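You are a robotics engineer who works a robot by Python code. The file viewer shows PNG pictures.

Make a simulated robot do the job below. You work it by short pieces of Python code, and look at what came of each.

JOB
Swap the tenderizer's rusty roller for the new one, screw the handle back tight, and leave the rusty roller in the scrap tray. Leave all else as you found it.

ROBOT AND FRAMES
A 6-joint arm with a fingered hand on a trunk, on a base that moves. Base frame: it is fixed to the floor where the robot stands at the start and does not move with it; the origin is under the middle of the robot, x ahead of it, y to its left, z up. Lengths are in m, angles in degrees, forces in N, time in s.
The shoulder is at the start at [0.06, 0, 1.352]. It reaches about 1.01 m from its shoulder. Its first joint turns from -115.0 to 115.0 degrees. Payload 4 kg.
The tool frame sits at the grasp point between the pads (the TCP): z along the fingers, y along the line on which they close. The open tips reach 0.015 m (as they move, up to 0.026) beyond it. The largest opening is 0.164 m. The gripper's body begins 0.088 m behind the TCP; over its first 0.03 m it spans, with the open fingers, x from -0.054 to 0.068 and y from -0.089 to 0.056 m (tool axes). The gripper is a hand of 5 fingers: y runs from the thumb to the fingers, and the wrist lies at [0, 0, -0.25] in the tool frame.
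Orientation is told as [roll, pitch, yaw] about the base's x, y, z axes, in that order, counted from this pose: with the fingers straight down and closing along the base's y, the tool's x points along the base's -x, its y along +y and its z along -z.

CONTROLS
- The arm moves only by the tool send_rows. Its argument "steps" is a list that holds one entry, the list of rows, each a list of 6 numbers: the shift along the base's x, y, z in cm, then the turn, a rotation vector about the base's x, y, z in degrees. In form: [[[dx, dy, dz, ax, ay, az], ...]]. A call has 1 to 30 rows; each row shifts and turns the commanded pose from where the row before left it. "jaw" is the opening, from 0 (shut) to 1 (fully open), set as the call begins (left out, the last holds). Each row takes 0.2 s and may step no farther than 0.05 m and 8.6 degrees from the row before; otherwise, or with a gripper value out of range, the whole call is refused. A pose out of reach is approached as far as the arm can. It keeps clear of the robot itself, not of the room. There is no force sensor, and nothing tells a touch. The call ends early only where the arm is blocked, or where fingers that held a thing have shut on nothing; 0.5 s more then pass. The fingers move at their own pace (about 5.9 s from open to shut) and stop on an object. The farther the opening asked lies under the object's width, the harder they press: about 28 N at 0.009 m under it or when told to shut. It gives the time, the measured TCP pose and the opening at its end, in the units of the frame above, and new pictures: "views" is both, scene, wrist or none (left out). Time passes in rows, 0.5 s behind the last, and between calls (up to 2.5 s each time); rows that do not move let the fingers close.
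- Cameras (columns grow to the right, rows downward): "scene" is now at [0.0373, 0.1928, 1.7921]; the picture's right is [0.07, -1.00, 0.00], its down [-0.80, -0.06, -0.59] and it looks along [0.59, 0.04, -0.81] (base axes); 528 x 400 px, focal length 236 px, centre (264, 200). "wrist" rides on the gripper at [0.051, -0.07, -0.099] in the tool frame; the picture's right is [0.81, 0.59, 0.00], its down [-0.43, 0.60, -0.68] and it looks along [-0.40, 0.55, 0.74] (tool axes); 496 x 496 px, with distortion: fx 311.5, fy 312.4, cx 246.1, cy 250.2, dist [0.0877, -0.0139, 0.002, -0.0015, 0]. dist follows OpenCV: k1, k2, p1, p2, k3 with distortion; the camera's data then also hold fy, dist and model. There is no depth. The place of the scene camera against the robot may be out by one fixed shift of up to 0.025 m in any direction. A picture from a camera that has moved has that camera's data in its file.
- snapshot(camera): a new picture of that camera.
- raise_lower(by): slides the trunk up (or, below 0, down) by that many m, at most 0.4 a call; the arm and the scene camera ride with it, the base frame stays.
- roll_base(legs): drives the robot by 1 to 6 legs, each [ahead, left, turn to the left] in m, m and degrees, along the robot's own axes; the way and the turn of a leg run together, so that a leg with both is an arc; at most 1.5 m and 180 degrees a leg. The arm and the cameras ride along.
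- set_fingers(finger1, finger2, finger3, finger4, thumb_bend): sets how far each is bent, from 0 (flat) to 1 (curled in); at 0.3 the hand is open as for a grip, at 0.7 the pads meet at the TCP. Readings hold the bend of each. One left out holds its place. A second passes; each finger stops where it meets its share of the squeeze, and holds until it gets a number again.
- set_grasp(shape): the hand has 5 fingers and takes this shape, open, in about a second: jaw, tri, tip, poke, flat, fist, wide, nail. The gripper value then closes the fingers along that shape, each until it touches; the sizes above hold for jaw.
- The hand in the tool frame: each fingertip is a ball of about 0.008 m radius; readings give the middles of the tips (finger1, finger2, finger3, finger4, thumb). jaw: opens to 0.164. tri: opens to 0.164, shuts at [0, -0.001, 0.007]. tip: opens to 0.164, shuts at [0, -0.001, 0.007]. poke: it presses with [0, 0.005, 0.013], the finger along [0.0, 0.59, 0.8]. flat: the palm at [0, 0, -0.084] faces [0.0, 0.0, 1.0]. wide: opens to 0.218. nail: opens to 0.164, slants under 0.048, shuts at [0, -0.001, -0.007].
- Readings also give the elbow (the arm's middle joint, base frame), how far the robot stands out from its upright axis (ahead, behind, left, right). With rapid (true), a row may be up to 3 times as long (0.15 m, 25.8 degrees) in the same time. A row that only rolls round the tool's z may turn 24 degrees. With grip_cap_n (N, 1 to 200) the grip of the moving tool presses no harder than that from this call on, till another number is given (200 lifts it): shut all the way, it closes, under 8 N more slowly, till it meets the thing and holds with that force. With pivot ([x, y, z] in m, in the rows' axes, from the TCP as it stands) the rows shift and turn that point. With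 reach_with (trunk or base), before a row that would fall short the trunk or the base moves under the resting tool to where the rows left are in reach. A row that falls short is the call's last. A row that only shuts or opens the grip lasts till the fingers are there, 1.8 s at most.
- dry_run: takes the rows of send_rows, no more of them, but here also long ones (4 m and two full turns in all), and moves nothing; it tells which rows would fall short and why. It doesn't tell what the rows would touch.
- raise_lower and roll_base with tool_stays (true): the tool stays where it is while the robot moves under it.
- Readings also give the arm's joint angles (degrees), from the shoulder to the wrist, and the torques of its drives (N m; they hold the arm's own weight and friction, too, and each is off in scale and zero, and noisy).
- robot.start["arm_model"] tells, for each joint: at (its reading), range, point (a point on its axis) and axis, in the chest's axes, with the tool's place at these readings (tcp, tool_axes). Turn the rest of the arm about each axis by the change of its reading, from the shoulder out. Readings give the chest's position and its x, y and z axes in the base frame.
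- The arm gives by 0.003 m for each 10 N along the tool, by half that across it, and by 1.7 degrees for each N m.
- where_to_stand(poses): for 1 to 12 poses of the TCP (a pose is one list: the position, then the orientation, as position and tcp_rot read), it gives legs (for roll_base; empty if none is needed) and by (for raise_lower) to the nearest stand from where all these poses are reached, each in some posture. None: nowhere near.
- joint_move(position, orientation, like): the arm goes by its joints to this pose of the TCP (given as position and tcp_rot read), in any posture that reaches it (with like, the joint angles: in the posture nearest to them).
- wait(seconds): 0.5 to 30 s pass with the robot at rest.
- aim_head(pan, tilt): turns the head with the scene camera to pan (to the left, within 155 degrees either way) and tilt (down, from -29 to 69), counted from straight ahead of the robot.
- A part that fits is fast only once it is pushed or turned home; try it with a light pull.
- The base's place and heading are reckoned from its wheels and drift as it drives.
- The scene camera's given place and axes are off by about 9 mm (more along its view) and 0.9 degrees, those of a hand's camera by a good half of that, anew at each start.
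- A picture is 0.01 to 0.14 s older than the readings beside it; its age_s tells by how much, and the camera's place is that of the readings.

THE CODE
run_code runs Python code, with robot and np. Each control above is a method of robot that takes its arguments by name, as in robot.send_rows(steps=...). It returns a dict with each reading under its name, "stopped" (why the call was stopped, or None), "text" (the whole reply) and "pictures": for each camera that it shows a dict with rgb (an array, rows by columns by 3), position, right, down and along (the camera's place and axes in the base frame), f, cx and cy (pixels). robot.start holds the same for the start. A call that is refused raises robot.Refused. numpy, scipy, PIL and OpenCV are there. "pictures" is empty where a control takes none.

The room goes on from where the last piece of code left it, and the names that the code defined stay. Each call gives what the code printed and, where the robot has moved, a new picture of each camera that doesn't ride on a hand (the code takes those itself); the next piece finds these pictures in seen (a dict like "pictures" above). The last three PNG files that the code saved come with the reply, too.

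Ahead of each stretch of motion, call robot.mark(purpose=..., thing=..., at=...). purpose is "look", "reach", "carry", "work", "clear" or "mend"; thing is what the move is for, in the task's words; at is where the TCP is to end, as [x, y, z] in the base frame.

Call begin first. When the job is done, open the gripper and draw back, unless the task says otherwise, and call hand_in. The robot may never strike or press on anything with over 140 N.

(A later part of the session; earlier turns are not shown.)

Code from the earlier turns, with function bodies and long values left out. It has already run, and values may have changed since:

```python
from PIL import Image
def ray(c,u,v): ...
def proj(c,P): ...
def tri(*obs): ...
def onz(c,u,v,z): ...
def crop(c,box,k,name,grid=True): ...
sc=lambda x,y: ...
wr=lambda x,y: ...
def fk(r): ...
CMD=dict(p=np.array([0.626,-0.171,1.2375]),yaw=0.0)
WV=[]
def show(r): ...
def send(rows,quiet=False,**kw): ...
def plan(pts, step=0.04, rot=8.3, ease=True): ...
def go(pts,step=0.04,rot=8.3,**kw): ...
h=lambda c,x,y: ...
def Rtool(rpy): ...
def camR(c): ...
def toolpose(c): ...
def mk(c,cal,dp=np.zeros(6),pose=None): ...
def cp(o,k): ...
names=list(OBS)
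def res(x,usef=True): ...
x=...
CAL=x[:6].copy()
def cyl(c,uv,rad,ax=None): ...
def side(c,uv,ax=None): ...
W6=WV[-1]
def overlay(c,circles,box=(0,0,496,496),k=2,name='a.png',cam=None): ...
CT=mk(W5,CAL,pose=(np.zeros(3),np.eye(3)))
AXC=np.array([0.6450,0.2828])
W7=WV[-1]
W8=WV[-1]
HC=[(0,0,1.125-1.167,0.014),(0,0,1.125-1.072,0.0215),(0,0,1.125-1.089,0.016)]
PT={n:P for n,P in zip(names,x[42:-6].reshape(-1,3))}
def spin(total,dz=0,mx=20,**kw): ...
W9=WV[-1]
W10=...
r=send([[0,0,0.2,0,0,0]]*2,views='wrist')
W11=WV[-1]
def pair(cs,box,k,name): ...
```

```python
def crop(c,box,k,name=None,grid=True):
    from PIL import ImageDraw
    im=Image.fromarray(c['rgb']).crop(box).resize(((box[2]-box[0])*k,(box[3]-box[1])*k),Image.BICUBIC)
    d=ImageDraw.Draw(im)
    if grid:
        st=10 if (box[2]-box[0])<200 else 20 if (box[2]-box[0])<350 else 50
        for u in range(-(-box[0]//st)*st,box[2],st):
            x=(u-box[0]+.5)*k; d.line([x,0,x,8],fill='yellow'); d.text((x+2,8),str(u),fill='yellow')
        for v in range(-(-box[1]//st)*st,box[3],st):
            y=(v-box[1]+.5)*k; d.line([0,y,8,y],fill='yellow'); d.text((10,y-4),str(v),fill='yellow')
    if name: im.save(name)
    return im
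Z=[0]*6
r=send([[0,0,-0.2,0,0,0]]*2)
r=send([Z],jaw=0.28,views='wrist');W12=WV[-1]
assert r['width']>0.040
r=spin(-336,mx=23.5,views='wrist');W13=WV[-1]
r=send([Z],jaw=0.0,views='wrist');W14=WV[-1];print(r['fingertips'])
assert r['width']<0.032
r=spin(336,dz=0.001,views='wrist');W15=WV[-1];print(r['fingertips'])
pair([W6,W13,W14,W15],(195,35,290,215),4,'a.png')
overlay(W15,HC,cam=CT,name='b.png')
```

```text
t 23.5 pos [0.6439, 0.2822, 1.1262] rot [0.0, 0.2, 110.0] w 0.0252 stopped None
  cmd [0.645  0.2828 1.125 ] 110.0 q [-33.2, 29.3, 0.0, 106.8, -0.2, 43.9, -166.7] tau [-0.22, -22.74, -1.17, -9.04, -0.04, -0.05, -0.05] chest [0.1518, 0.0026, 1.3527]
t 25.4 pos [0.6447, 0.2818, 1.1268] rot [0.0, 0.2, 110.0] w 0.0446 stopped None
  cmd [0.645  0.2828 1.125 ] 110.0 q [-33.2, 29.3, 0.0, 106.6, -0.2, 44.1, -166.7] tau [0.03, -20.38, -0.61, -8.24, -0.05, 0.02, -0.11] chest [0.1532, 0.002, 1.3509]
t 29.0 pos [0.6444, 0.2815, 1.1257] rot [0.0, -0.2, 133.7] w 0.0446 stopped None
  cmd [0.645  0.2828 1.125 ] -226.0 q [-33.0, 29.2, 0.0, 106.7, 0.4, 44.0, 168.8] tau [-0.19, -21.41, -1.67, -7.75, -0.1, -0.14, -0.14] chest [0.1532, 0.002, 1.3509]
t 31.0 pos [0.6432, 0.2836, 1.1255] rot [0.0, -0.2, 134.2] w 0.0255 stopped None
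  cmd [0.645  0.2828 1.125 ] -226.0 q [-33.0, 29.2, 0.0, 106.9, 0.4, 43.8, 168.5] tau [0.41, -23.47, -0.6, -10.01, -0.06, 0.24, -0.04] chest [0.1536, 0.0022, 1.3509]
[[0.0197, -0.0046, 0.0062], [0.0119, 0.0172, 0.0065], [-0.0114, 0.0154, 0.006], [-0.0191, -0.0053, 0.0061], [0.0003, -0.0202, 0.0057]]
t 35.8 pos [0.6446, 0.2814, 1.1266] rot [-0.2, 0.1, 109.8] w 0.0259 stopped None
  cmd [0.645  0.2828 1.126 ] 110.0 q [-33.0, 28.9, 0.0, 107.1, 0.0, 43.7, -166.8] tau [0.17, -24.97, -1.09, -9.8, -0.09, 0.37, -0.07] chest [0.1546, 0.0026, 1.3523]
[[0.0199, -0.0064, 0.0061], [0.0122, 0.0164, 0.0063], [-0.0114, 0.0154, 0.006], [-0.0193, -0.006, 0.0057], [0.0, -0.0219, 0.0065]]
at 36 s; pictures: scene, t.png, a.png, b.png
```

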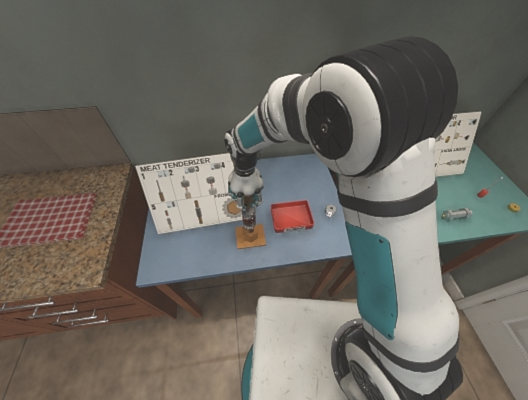

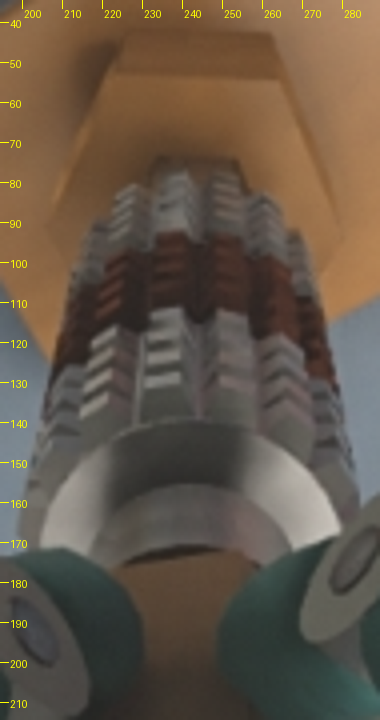

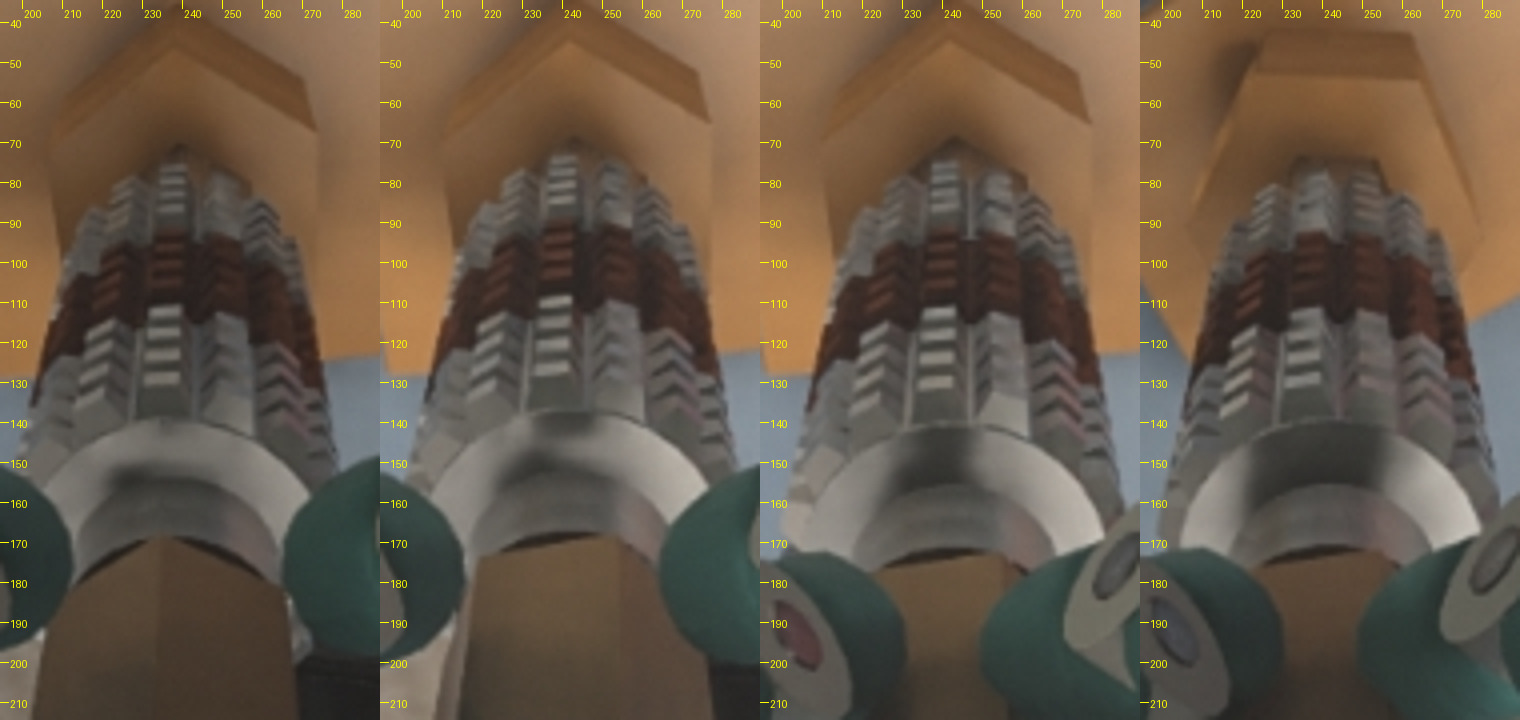

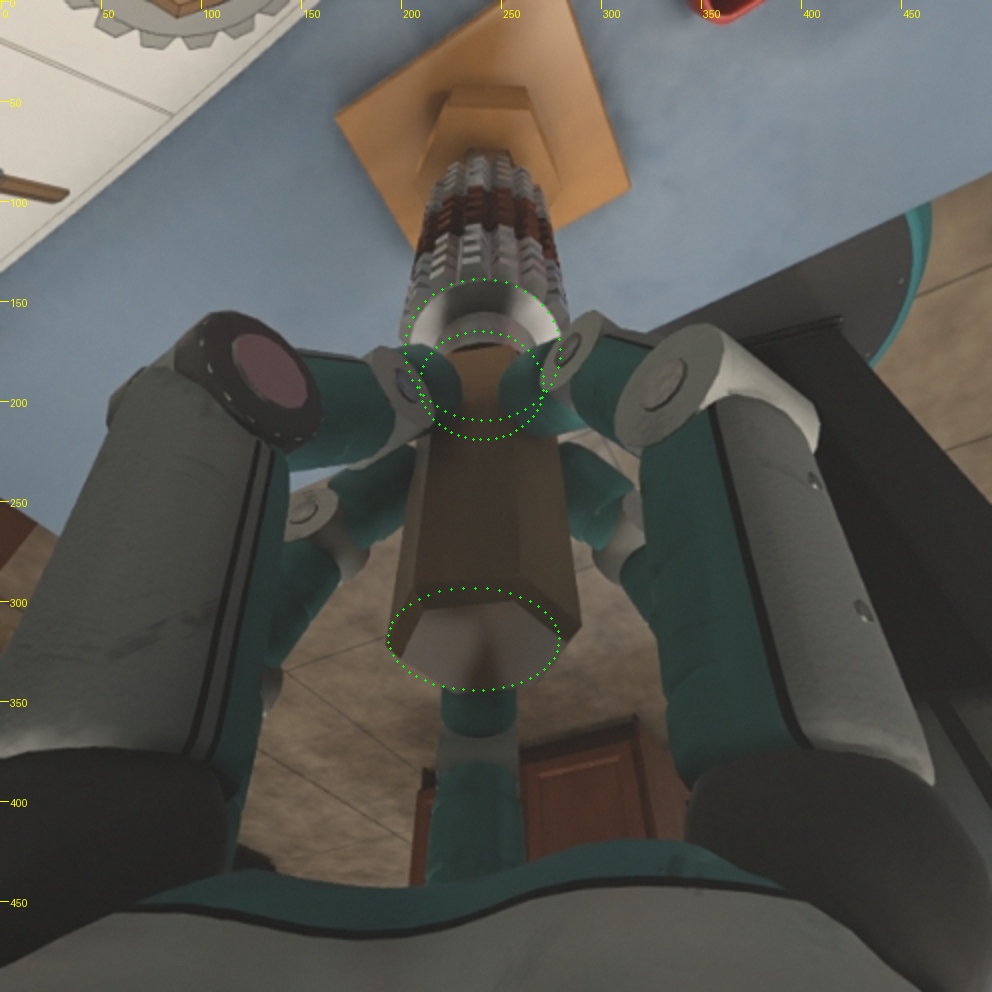

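```python
def pair(cs,box,k,name):
    ims=[crop(c,box,k) for c in cs]
    im=Image.new('RGB',(sum(i.width for i in ims),ims[0].height))
    for j,i in enumerate(ims): im.paste(i,(j*i.width,0))
    im.save(name)
r=send([Z],jaw=0.28)
assert r['width']>0.040
r=spin(-336,mx=23.5,views='wrist');W16=WV[-1]
r=send([Z],jaw=0.0,views='wrist');W17=WV[-1];print(r['fingertips'])
assert r['width']<0.032
r=spin(336,dz=0.0015,views='wrist');W18=WV[-1];print(r['fingertips'])
pair([W13,W16,W17,W18],(195,35,290,215),4,'a.png')
overlay(W18,HC,cam=CT,name='b.png')
```

```text
t 38.0 pos [0.6445, 0.2824, 1.129] rot [-0.1, 0.2, 109.8] w 0.0458 stopped None
  cmd [0.645  0.2828 1.126 ] 110.0 q [-33.1, 29.1, 0.0, 106.6, -0.1, 44.1, -166.8] tau [-0.67, -21.05, -1.06, -7.77, -0.01, -0.11, 0.02] chest [0.1529, 0.0023, 1.3528]
t 41.6 pos [0.6443, 0.2819, 1.1277] rot [0.3, 0.0, 133.7] w 0.0458 stopped None
  cmd [0.645  0.2828 1.126 ] -226.0 q [-33.1, 29.2, 0.0, 106.5, 0.0, 44.5, 169.3] tau [-0.76, -20.46, -0.97, -8.53, -0.12, 0.01, -0.08] chest [0.1528, 0.0022, 1.3528]
t 43.6 pos [0.6447, 0.2825, 1.127] rot [0.4, 0.1, 134.0] w 0.0271 stopped None
  cmd [0.645  0.2828 1.126 ] -226.0 q [-33.1, 29.2, 0.0, 106.5, -0.2, 44.4, 169.1] tau [0.17, -22.13, -0.84, -8.83, 0.02, 0.03, -0.06] chest [0.1531, 0.0024, 1.3528]
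[[0.0192, -0.0062, 0.0056], [0.013, 0.0183, 0.0065], [-0.0118, 0.0163, 0.0061], [-0.0178, -0.0062, 0.0048], [-0.0005, -0.0188, 0.0063]]
t 48.3 pos [0.6442, 0.2821, 1.129] rot [0.1, 0.3, 109.8] w 0.027 stopped None
  cmd [0.645  0.2828 1.1275] 110.0 q [-33.2, 29.0, 0.0, 106.7, -0.3, 44.3, -166.3] tau [-0.82, -25.54, -0.58, -9.84, -0.01, 0.05, 0.0] chest [0.152, 0.0021, 1.3515]
[[0.0187, -0.0063, 0.0068], [0.013, 0.0183, 0.0065], [-0.0118, 0.0163, 0.0061], [-0.0178, -0.0062, 0.0048], [-0.0005, -0.0188, 0.0063]]
at 48 s; pictures: scene, a.png, b.png
```

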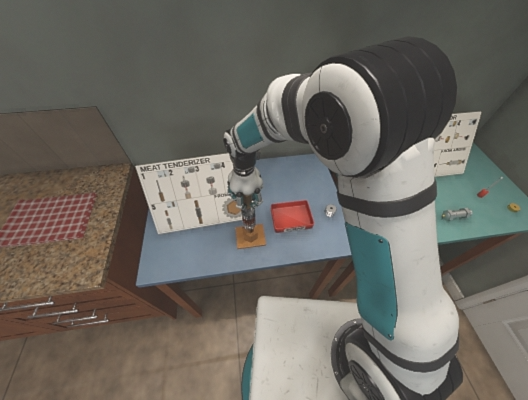

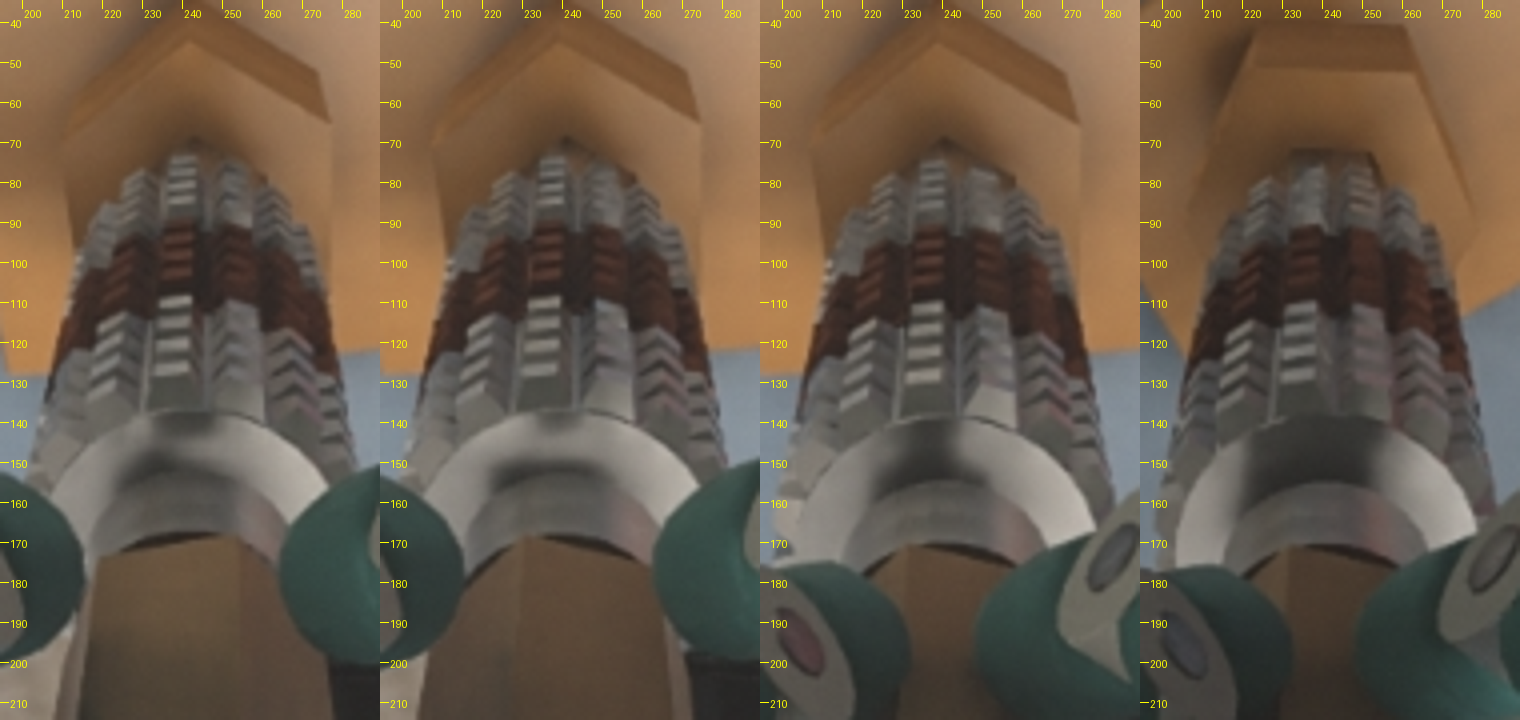

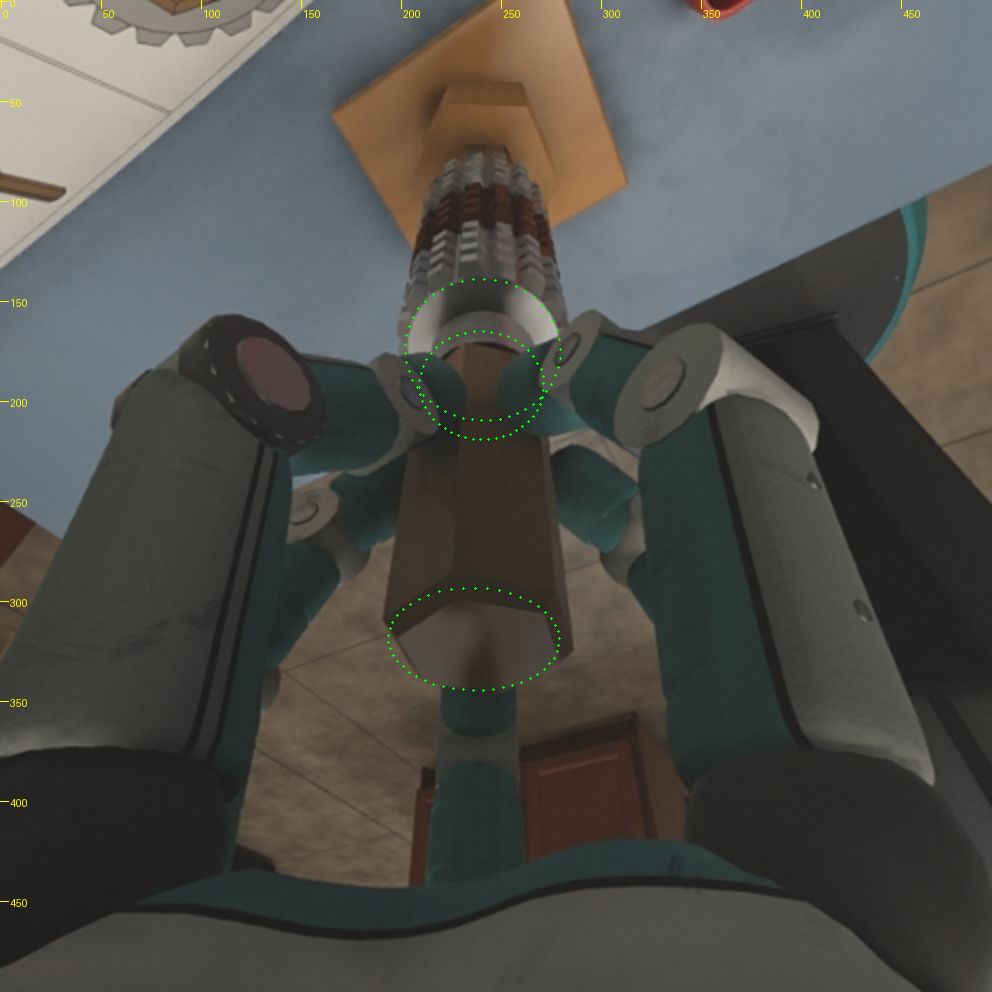

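```python
def unscrew(dz):
    r=send([Z],jaw=0.28)
    assert r['width']>0.040
    r=spin(-336,mx=23.5,views='wrist');a=WV[-1]
    r=send([Z],jaw=0.0,views='wrist');b=WV[-1];print(r['fingertips'])
    assert r['width']<0.032
    r=spin(336,dz=dz,views='wrist');c=WV[-1];print(r['fingertips'])
    pair([W16,a,b,c],(195,35,290,215),4,'a.png')
    overlay(c,HC,cam=CT,name='b.png')
    return a,b,c
W19,W20,W21=unscrew(0.0025)
```

```text
t 50.5 pos [0.645, 0.2815, 1.1294] rot [0.1, 0.2, 109.8] w 0.0448 stopped None
  cmd [0.645  0.2828 1.1275] 110.0 q [-33.2, 29.0, 0.0, 106.5, -0.2, 44.5, -166.4] tau [-0.15, -20.73, -0.99, -7.84, 0.0, -0.16, -0.01] chest [0.1518, 0.002, 1.3525]
t 54.2 pos [0.6449, 0.2819, 1.1292] rot [-0.1, 0.1, 133.5] w 0.0448 stopped None
  cmd [0.645  0.2828 1.1275] -226.0 q [-33.2, 28.9, 0.0, 106.9, -0.2, 44.1, 169.7] tau [-0.34, -20.47, -1.03, -8.24, -0.09, -0.1, -0.04] chest [0.152, 0.002, 1.3525]
t 55.7 pos [0.6433, 0.2835, 1.1275] rot [-0.2, 0.1, 133.6] w 0.0264 stopped None
  cmd [0.645  0.2828 1.1275] -226.0 q [-33.2, 28.8, 0.0, 107.0, -0.2, 43.8, 169.7] tau [-0.48, -22.58, -1.31, -8.02, 0.24, 0.34, -0.25] chest [0.1527, 0.0028, 1.3514]
[[0.0181, -0.006, 0.0057], [0.012, 0.0162, 0.0059], [-0.0122, 0.0174, 0.0059], [-0.0195, -0.0072, 0.0055], [-0.0005, -0.0193, 0.006]]
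t 60.5 pos [0.644, 0.2832, 1.1299] rot [0.1, 0.2, 109.4] w 0.0264 stopped None
  cmd [0.645  0.2828 1.13  ] 110.0 q [-33.3, 28.7, 0.0, 106.9, -0.2, 44.3, -166.2] tau [0.3, -25.61, -1.16, -10.62, -0.07, 0.09, -0.07] chest [0.1527, 0.0031, 1.3513]
[[0.0181, -0.006, 0.0057], [0.0121, 0.0171, 0.0051], [-0.0122, 0.0174, 0.0059], [-0.0203, -0.0073, 0.0062], [-0.0005, -0.0193, 0.006]]
at 61 s; pictures: scene, a.png, b.png
```

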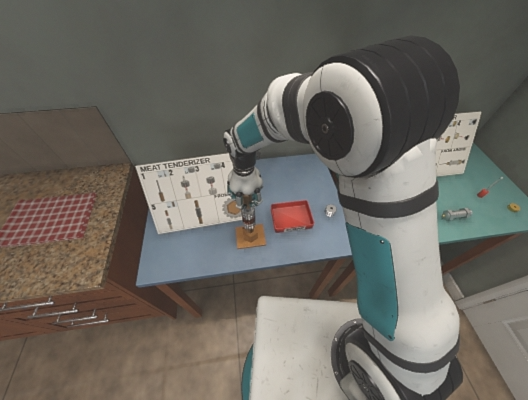

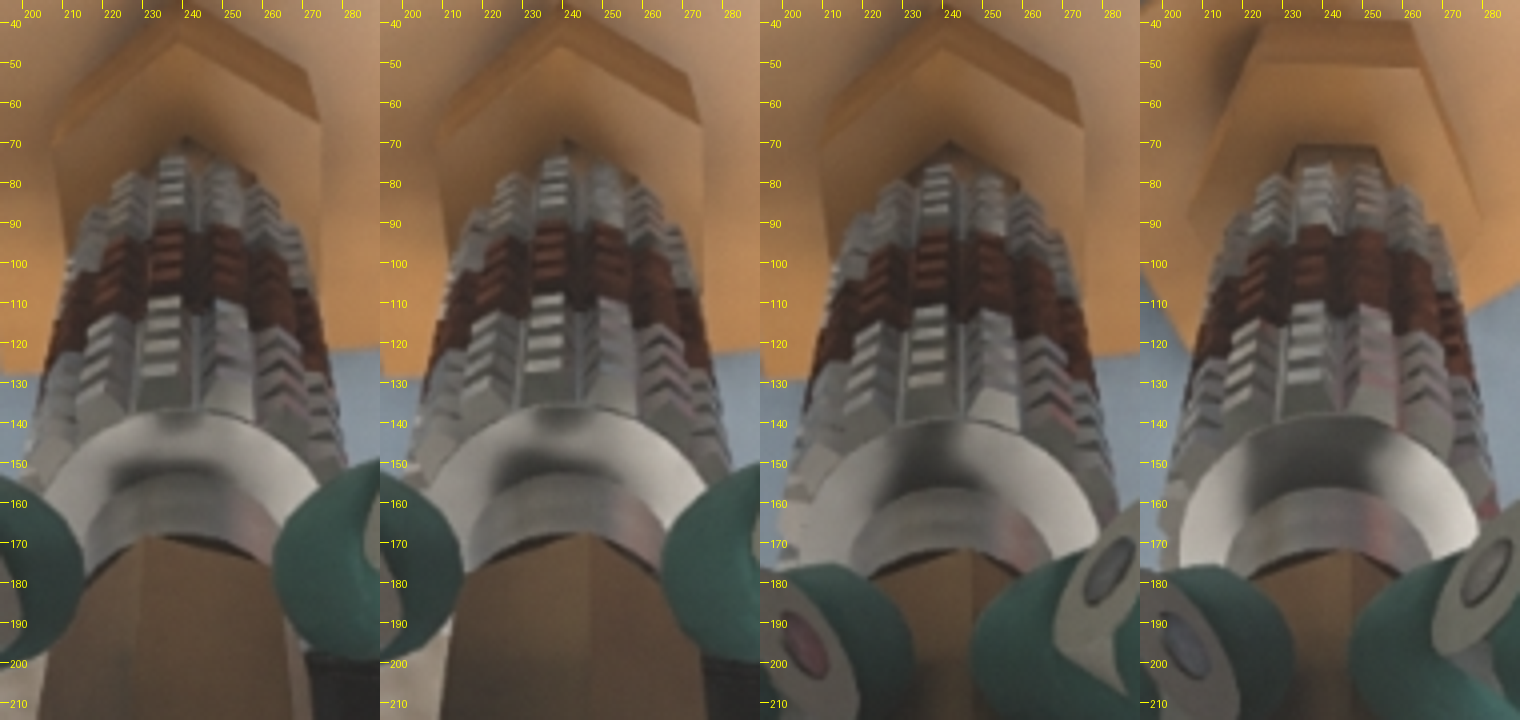

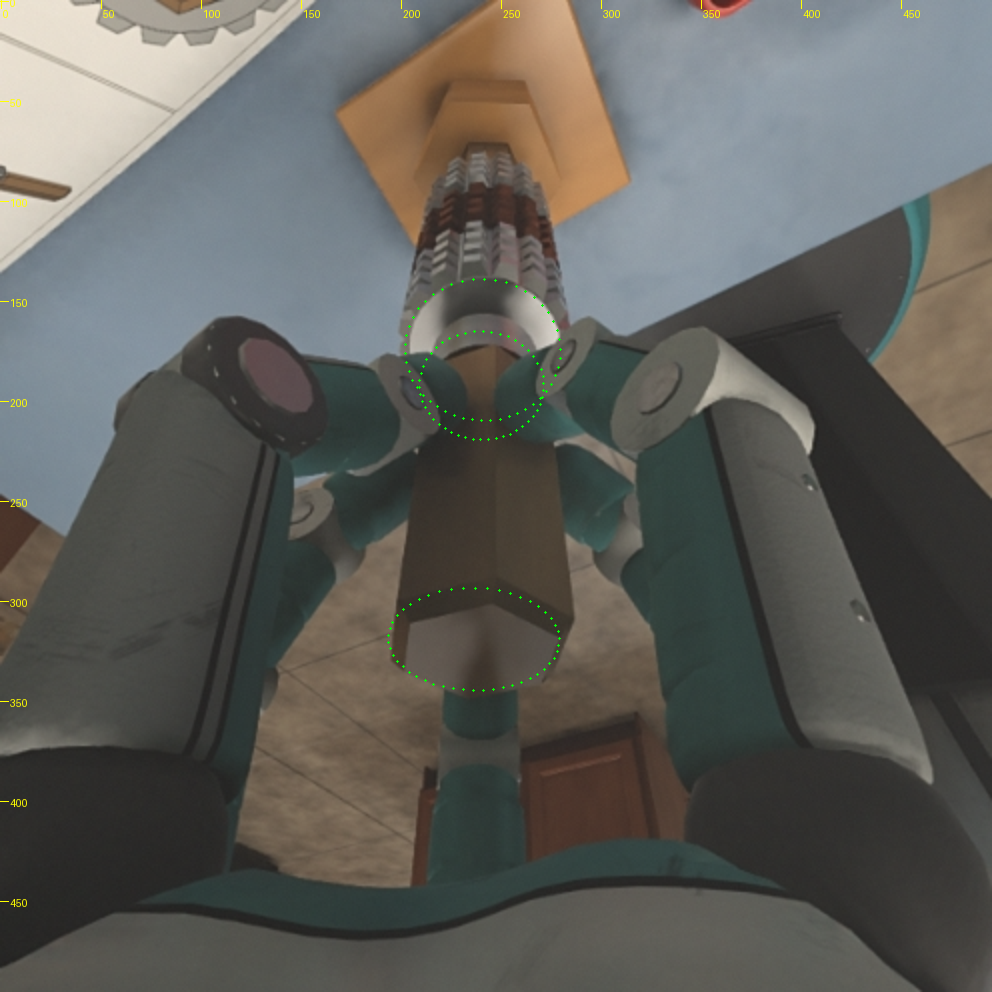

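```python
def unscrew(dz,down=0.0012):
    r=send([[0,0,-down*100,0,0,0],Z],jaw=0.28)
    assert r['width']>0.040
    r=spin(-336,mx=23.5,views='wrist');a=WV[-1]
    r=send([Z],jaw=0.0,views='wrist');b=WV[-1];print(r['fingertips'])
    assert r['width']<0.032
    r=spin(336,dz=dz,mx=23,views='wrist');c=WV[-1];print(r['fingertips'])
    pair([W16,a,b,c],(195,35,290,215),4,'a.png')
    overlay(c,HC,cam=CT,name='b.png')
    return a,b,c
W22,W23,W24=unscrew(0.0025)
```

```text
t 62.1 pos [0.6441, 0.2832, 1.129] rot [0.1, 0.3, 109.4] w 0.0465 stopped None
  cmd [0.645  0.2828 1.1288] 110.0 q [-33.2, 28.9, 0.0, 106.7, -0.3, 44.4, -166.2] tau [-0.12, -21.27, -1.22, -8.21, -0.06, -0.14, -0.08] chest [0.1518, 0.003, 1.3513]
t 65.7 pos [0.6437, 0.2828, 1.1294] rot [0.1, 0.0, 133.4] w 0.0464 stopped None
  cmd [0.645  0.2828 1.1288] -226.0 q [-33.1, 28.8, 0.0, 106.7, -0.1, 44.4, 169.7] tau [-0.14, -19.98, -1.18, -8.46, -0.08, 0.05, -0.07] chest [0.1517, 0.0029, 1.3513]
t 67.8 pos [0.6451, 0.2827, 1.1289] rot [0.2, 0.3, 133.7] w 0.0266 stopped None
  cmd [0.645  0.2828 1.1288] -226.0 q [-33.2, 28.9, 0.0, 106.7, -0.2, 44.3, 169.6] tau [0.07, -25.67, -0.86, -10.85, 0.04, 0.07, -0.09] chest [0.1522, 0.0032, 1.3512]
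[[0.0218, -0.0048, 0.0056], [0.0131, 0.0167, 0.0059], [-0.0107, 0.0157, 0.0048], [-0.0178, -0.0044, 0.006], [-0.0006, -0.0201, 0.0063]]
t 71.7 pos [0.644, 0.2839, 1.1319] rot [0.1, 0.3, 109.9] w 0.0267 stopped None
  cmd [0.645  0.2828 1.1313] 110.0 q [-33.3, 28.7, 0.0, 106.6, -0.3, 44.7, -166.4] tau [-0.52, -25.38, -1.28, -10.92, 0.04, 0.16, 0.03] chest [0.1531, 0.0024, 1.3516]
[[0.0204, -0.0047, 0.0073], [0.0136, 0.0157, 0.0062], [-0.011, 0.0153, 0.0047], [-0.0178, -0.0044, 0.006], [-0.0006, -0.0201, 0.0063]]
at 72 s; pictures: scene, a.png, b.png
```

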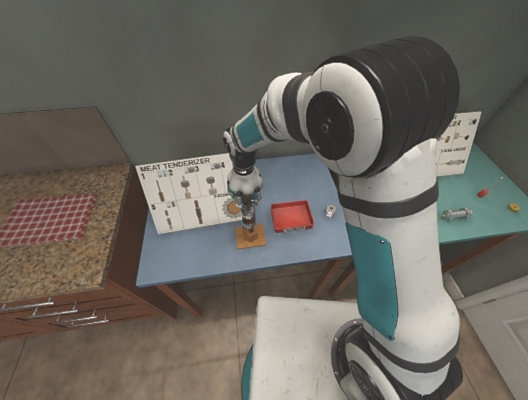

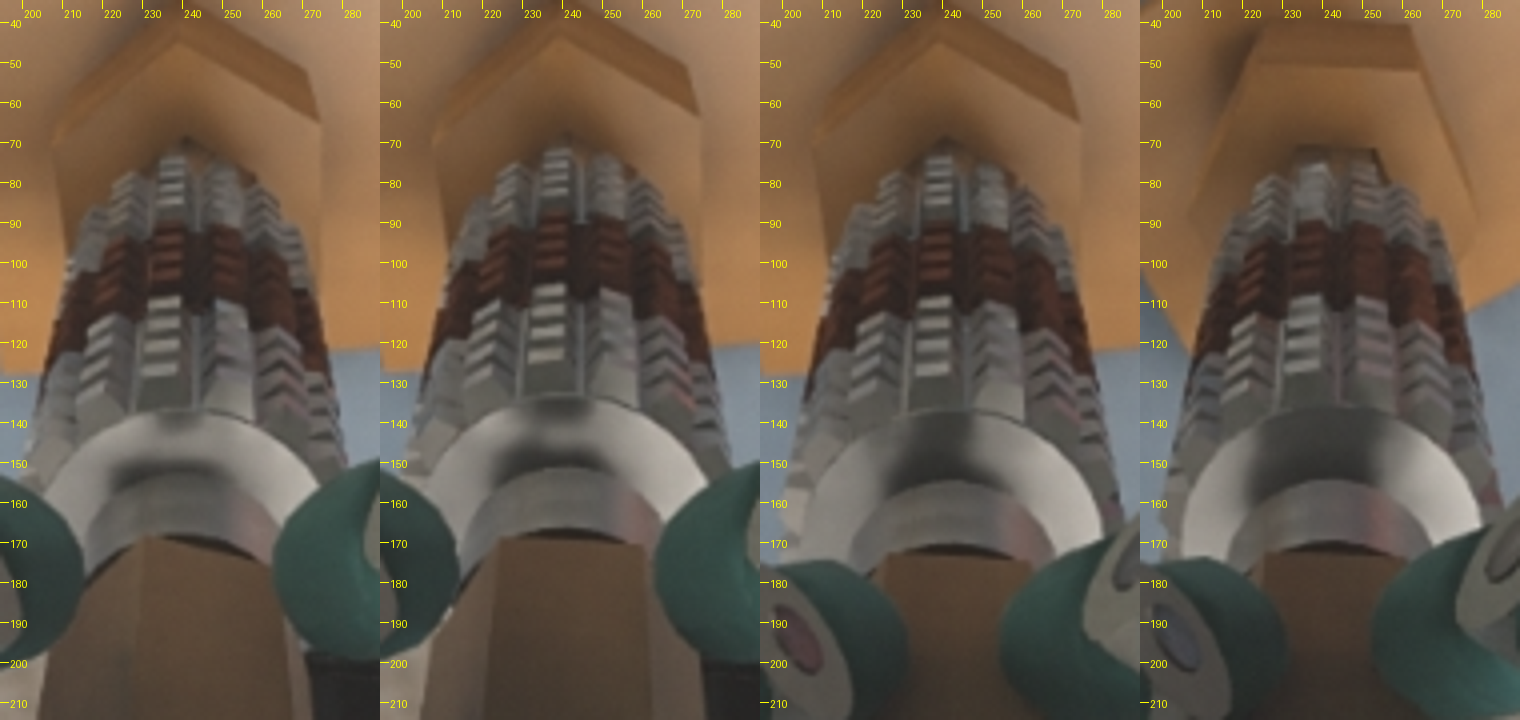

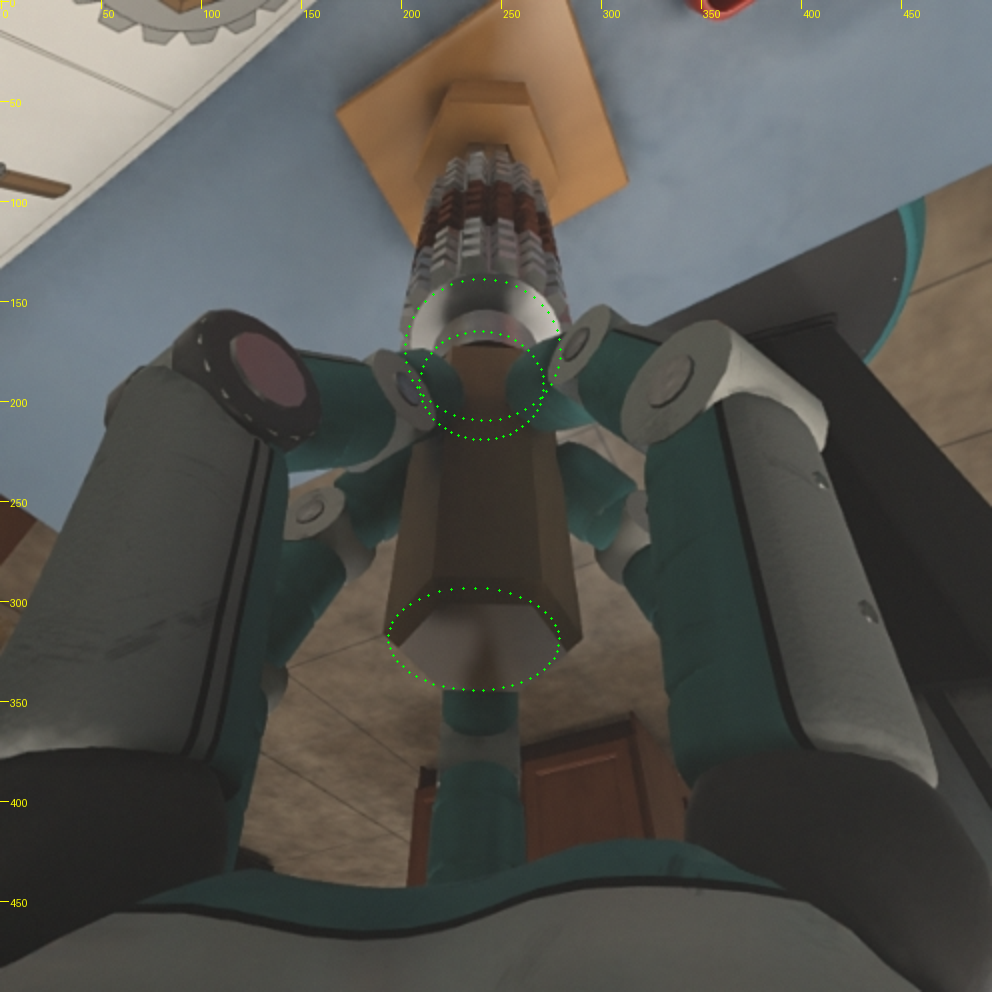

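```python
W25,W26,W27=unscrew(0.0025,down=0.0018)
```

```text
t 73.3 pos [0.6444, 0.2833, 1.1301] rot [0.2, 0.2, 109.9] w 0.0458 stopped None
  cmd [0.645  0.2828 1.1295] 110.0 q [-33.2, 28.9, 0.0, 106.5, -0.2, 44.7, -166.6] tau [-0.13, -20.83, -1.53, -8.14, -0.04, -0.15, -0.03] chest [0.1517, 0.0021, 1.3518]
t 76.9 pos [0.644, 0.2823, 1.1317] rot [-0.1, 0.2, 133.4] w 0.0458 stopped None
  cmd [0.645  0.2828 1.1295] -226.0 q [-33.1, 28.7, 0.0, 106.8, -0.2, 44.3, 169.7] tau [-0.47, -21.19, -1.14, -8.07, -0.12, -0.2, -0.1] chest [0.1517, 0.0021, 1.3518]
t 79.2 pos [0.6443, 0.2826, 1.1306] rot [0.0, 0.2, 133.8] w 0.0254 stopped None
  cmd [0.645  0.2828 1.1295] -226.0 q [-33.1, 28.7, 0.0, 106.8, -0.3, 44.3, 169.5] tau [0.17, -23.99, -0.59, -9.83, -0.16, 0.08, -0.01] chest [0.152, 0.0024, 1.3518]
[[0.0186, -0.0061, 0.0063], [0.0131, 0.0167, 0.0064], [-0.0131, 0.0176, 0.0061], [-0.0176, -0.0059, 0.0062], [0.0, -0.0189, 0.007]]
t 82.9 pos [0.6444, 0.284, 1.1353] rot [0.1, 0.4, 109.7] w 0.0255 stopped None
  cmd [0.645  0.2828 1.132 ] 110.0 q [-33.2, 28.5, 0.0, 106.4, -0.4, 45.2, -166.3] tau [0.4, -21.71, -0.99, -8.11, -0.05, -0.13, -0.03] chest [0.1518, 0.0022, 1.3518]
[[0.0188, -0.0062, 0.0049], [0.0127, 0.0171, 0.0072], [-0.0131, 0.0176, 0.0061], [-0.0181, -0.0053, 0.0059], [-0.0008, -0.0181, 0.0058]]
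at 83 s; pictures: scene, a.png, b.png
```

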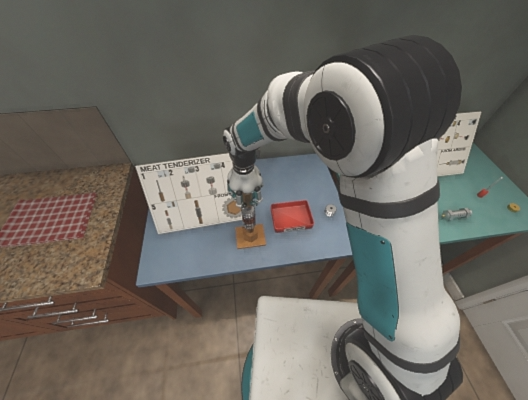

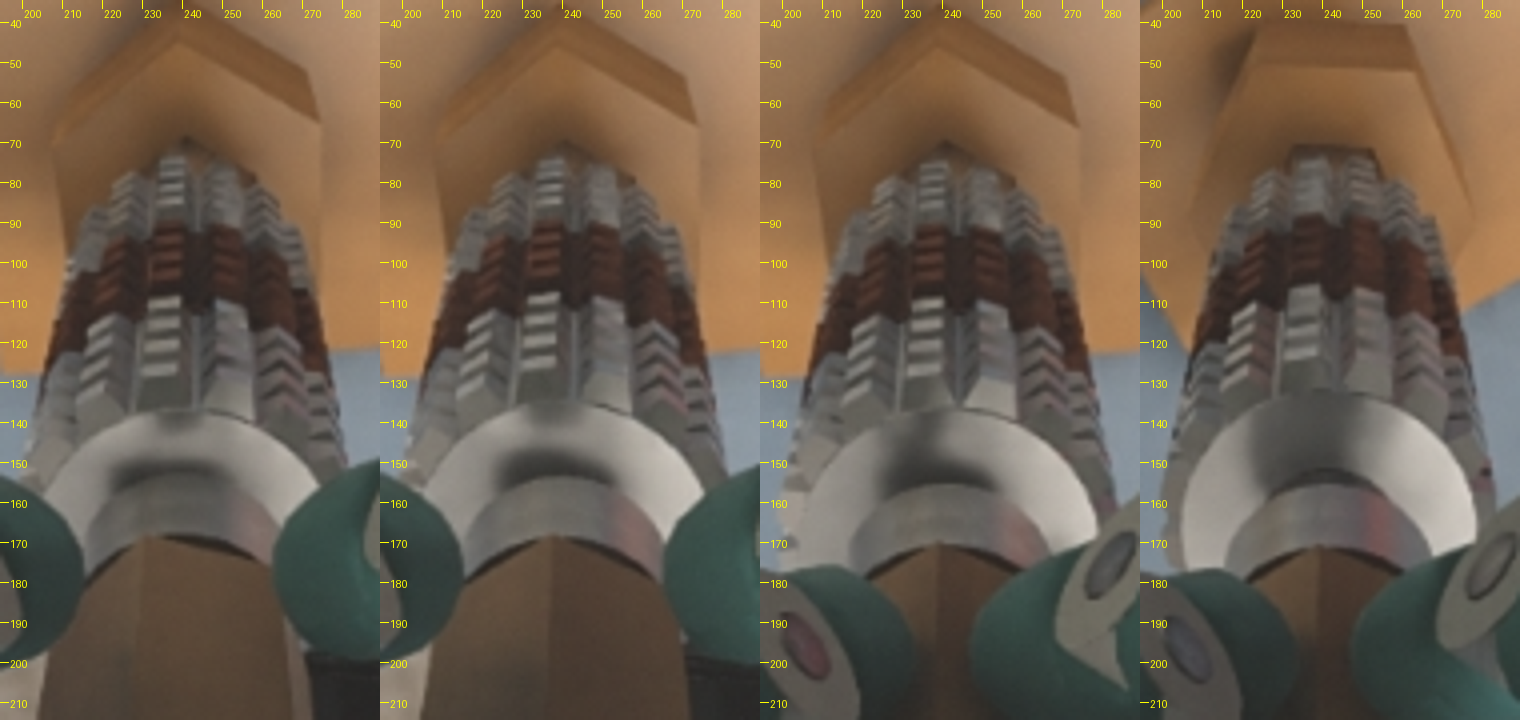

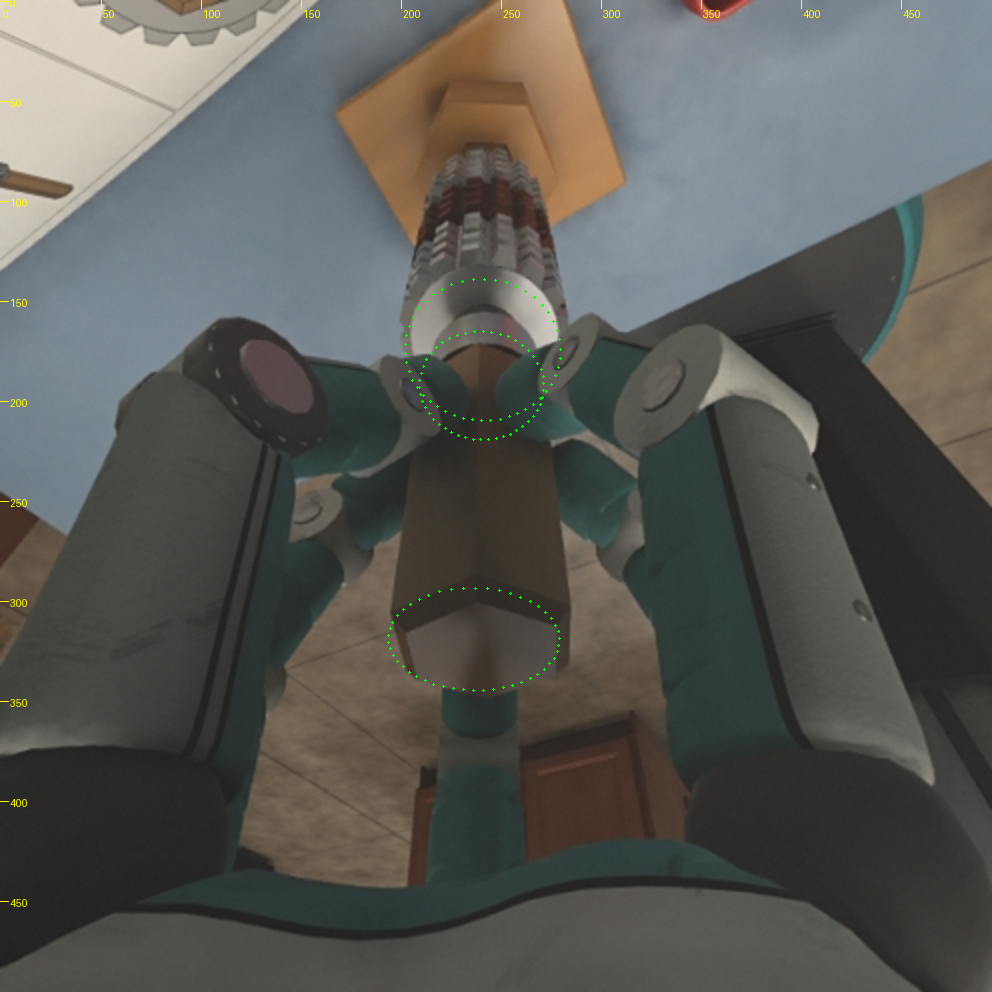

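```python
robot.mark(purpose='carry',thing='tenderizer handle',at=[0.66,-0.085,0.912])
r=send([[0,0,d,0,0,0] for d in (.3,.5,.7,.8,.9,.8)],views='wrist');W28=WV[-1]
overlay(W28,HC,cam=CT,name='b.png')
crop(W28,(190,20,300,200),6,'a.png')
```

```text
t 85.2 pos [0.6441, 0.2811, 1.1724] rot [0.0, 0.4, 109.5] w 0.0254 stopped None
  cmd [0.645  0.2828 1.172 ] 110.0 q [-33.2, 24.6, 0.0, 105.7, -0.4, 49.7, -166.2] tau [-0.15, -20.37, -0.93, -8.35, 0.01, -0.11, -0.07] chest [0.1517, 0.0022, 1.3518]
at 85 s; pictures: scene, b.png, a.png
```

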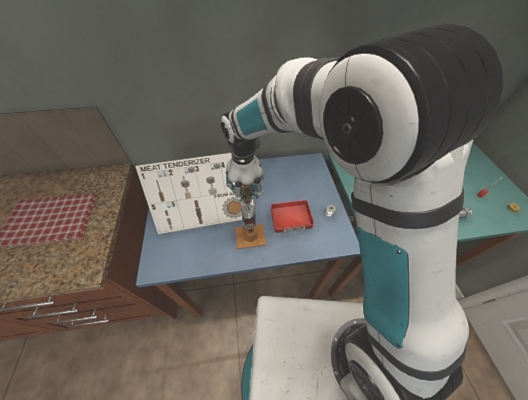

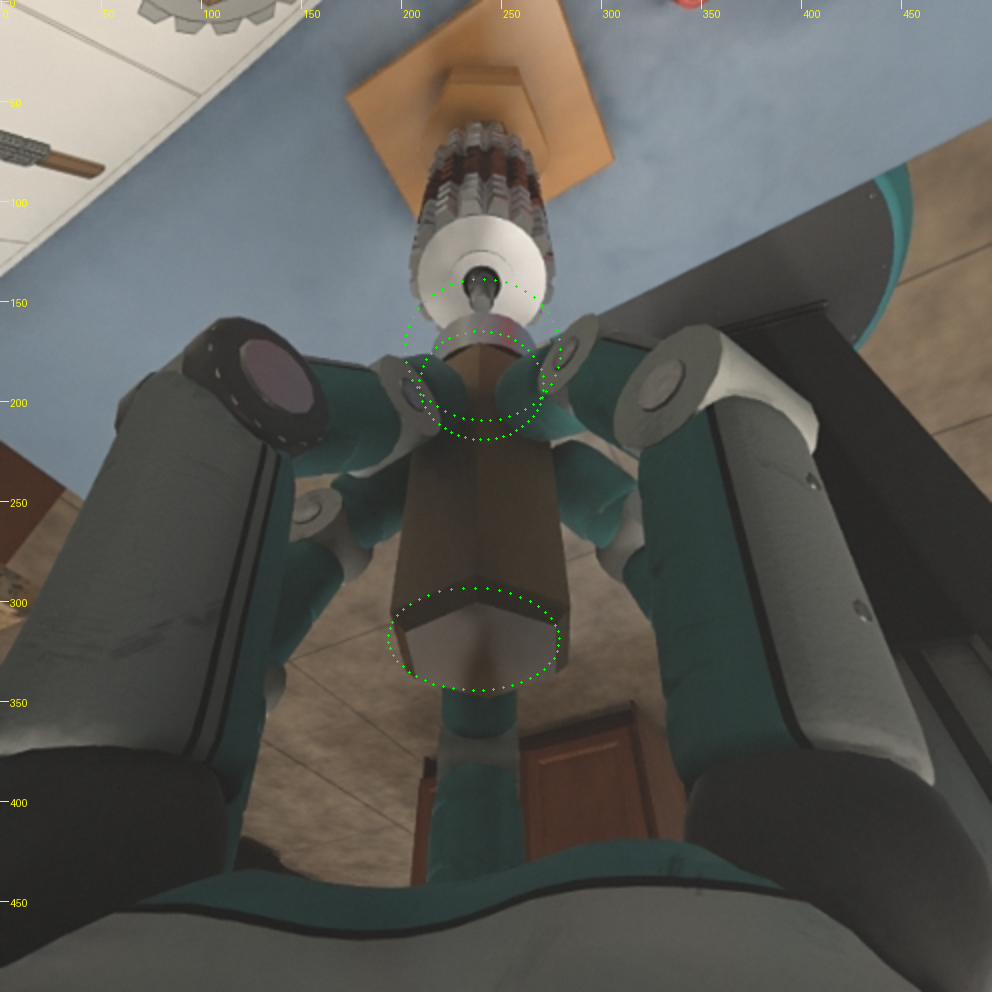

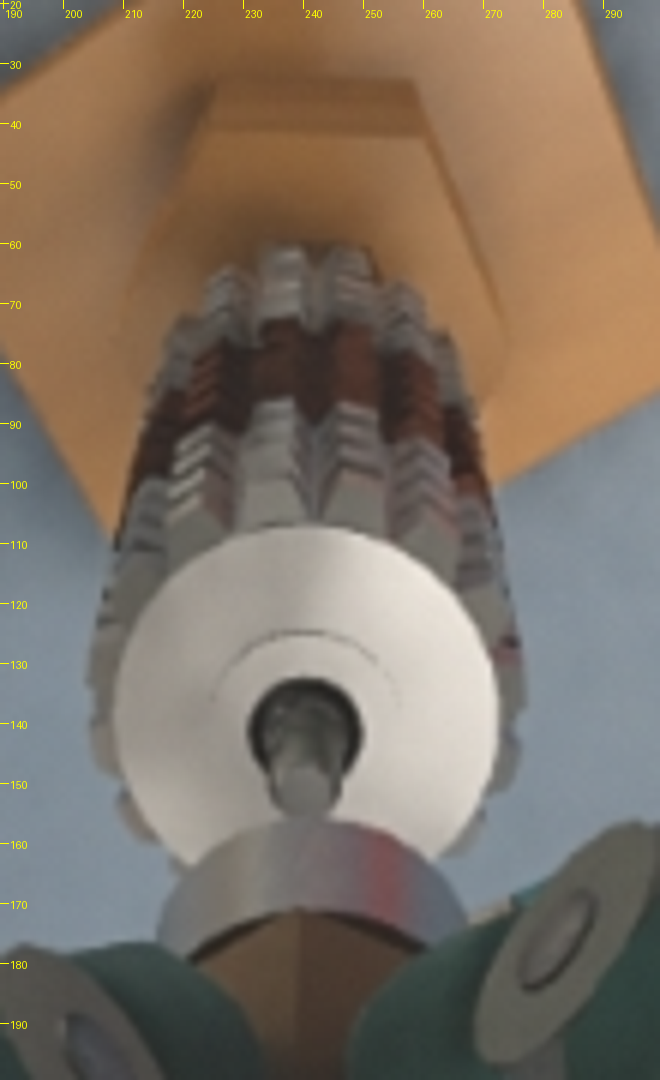

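```python
HP=np.array([0.615,0.075])
robot.mark(purpose='carry',thing='tenderizer handle',at=[*HP,0.909])
r=go([(0.636,0.22,1.172,100),(0.622,0.12,1.10,84),(*HP,1.0,72),(*HP,0.918,70)],step=0.03,views='wrist');W29=WV[-1]
overlay(W29,HC,cam=CT,name='b.png')
```

```text
t 88.5 pos [0.6154, 0.0742, 0.9185] rot [0.2, 0.2, 69.8] w 0.0254 stopped None
  cmd [0.615 0.075 0.918] 70.0 q [-10.4, 48.2, 0.0, 120.0, 0.1, 11.9, -149.5] tau [-0.23, -21.43, -1.05, -3.17, -0.13, -0.09, -0.02] chest [0.1541, 0.0014, 1.3509]
at 88 s; pictures: scene, b.png
```

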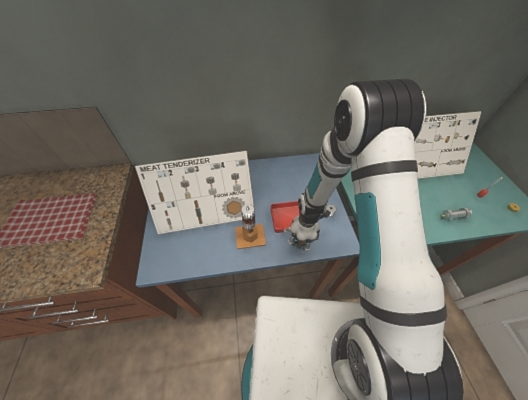

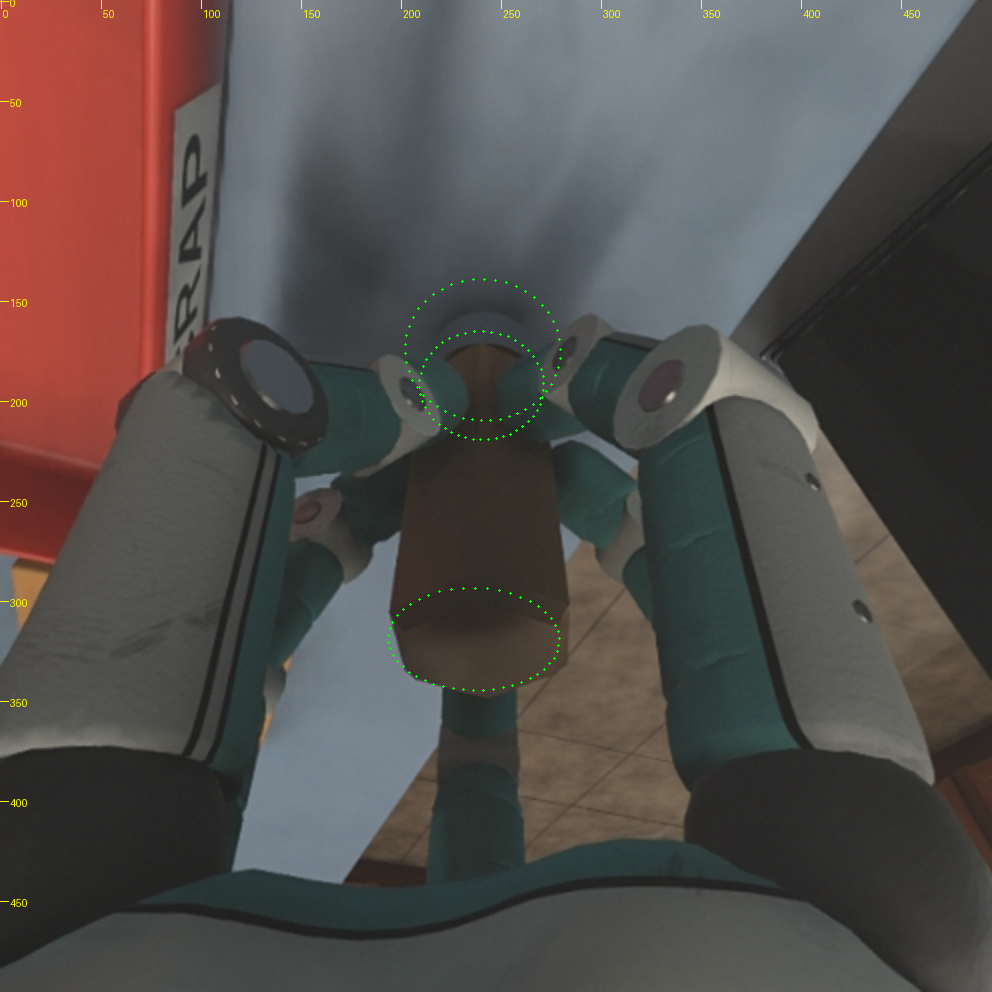

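```python
t0=r['joint torques'][1]
r=send([[0,0,-.4,0,0,0],[0,0,-.3,0,0,0],[0,0,-.2,0,0,0]])
while r['joint torques'][1]-t0<1.0 and CMD['p'][2]>0.902:
    r=send([[0,0,-.2,0,0,0]])
c=robot.snapshot(camera='wrist')['pictures']['wrist']
overlay(c,HC,cam=CT,name='b.png')
```

```text
t 89.3 pos [0.6157, 0.0747, 0.9106] rot [0.1, 0.2, 69.8] w 0.0254 stopped None
  cmd [0.615 0.075 0.909] 70.0 q [-10.5, 49.6, 0.0, 119.3, 0.0, 11.2, -149.5] tau [0.34, -21.25, -1.21, -3.13, -0.03, -0.13, -0.05] chest [0.154, 0.0015, 1.3509]
t 89.8 pos [0.6137, 0.0747, 0.9086] rot [0.1, 0.2, 69.8] w 0.0252 stopped None
  cmd [0.615 0.075 0.907] 70.0 q [-10.5, 49.9, 0.0, 119.3, 0.0, 10.9, -149.5] tau [0.45, -21.56, -0.64, -3.17, 0.05, -0.07, -0.1] chest [0.1539, 0.0015, 1.351]
t 90.1 pos [0.6138, 0.0751, 0.9084] rot [0.1, 0.2, 69.8] w 0.0252 stopped None
  cmd [0.615 0.075 0.905] 70.0 q [-10.5, 49.9, 0.0, 119.2, 0.0, 11.0, -149.4] tau [-0.91, -18.74, -0.87, -3.1, -0.01, -0.15, -0.01] chest [0.1536, 0.0012, 1.3511]
at 90 s; pictures: scene, b.png
```

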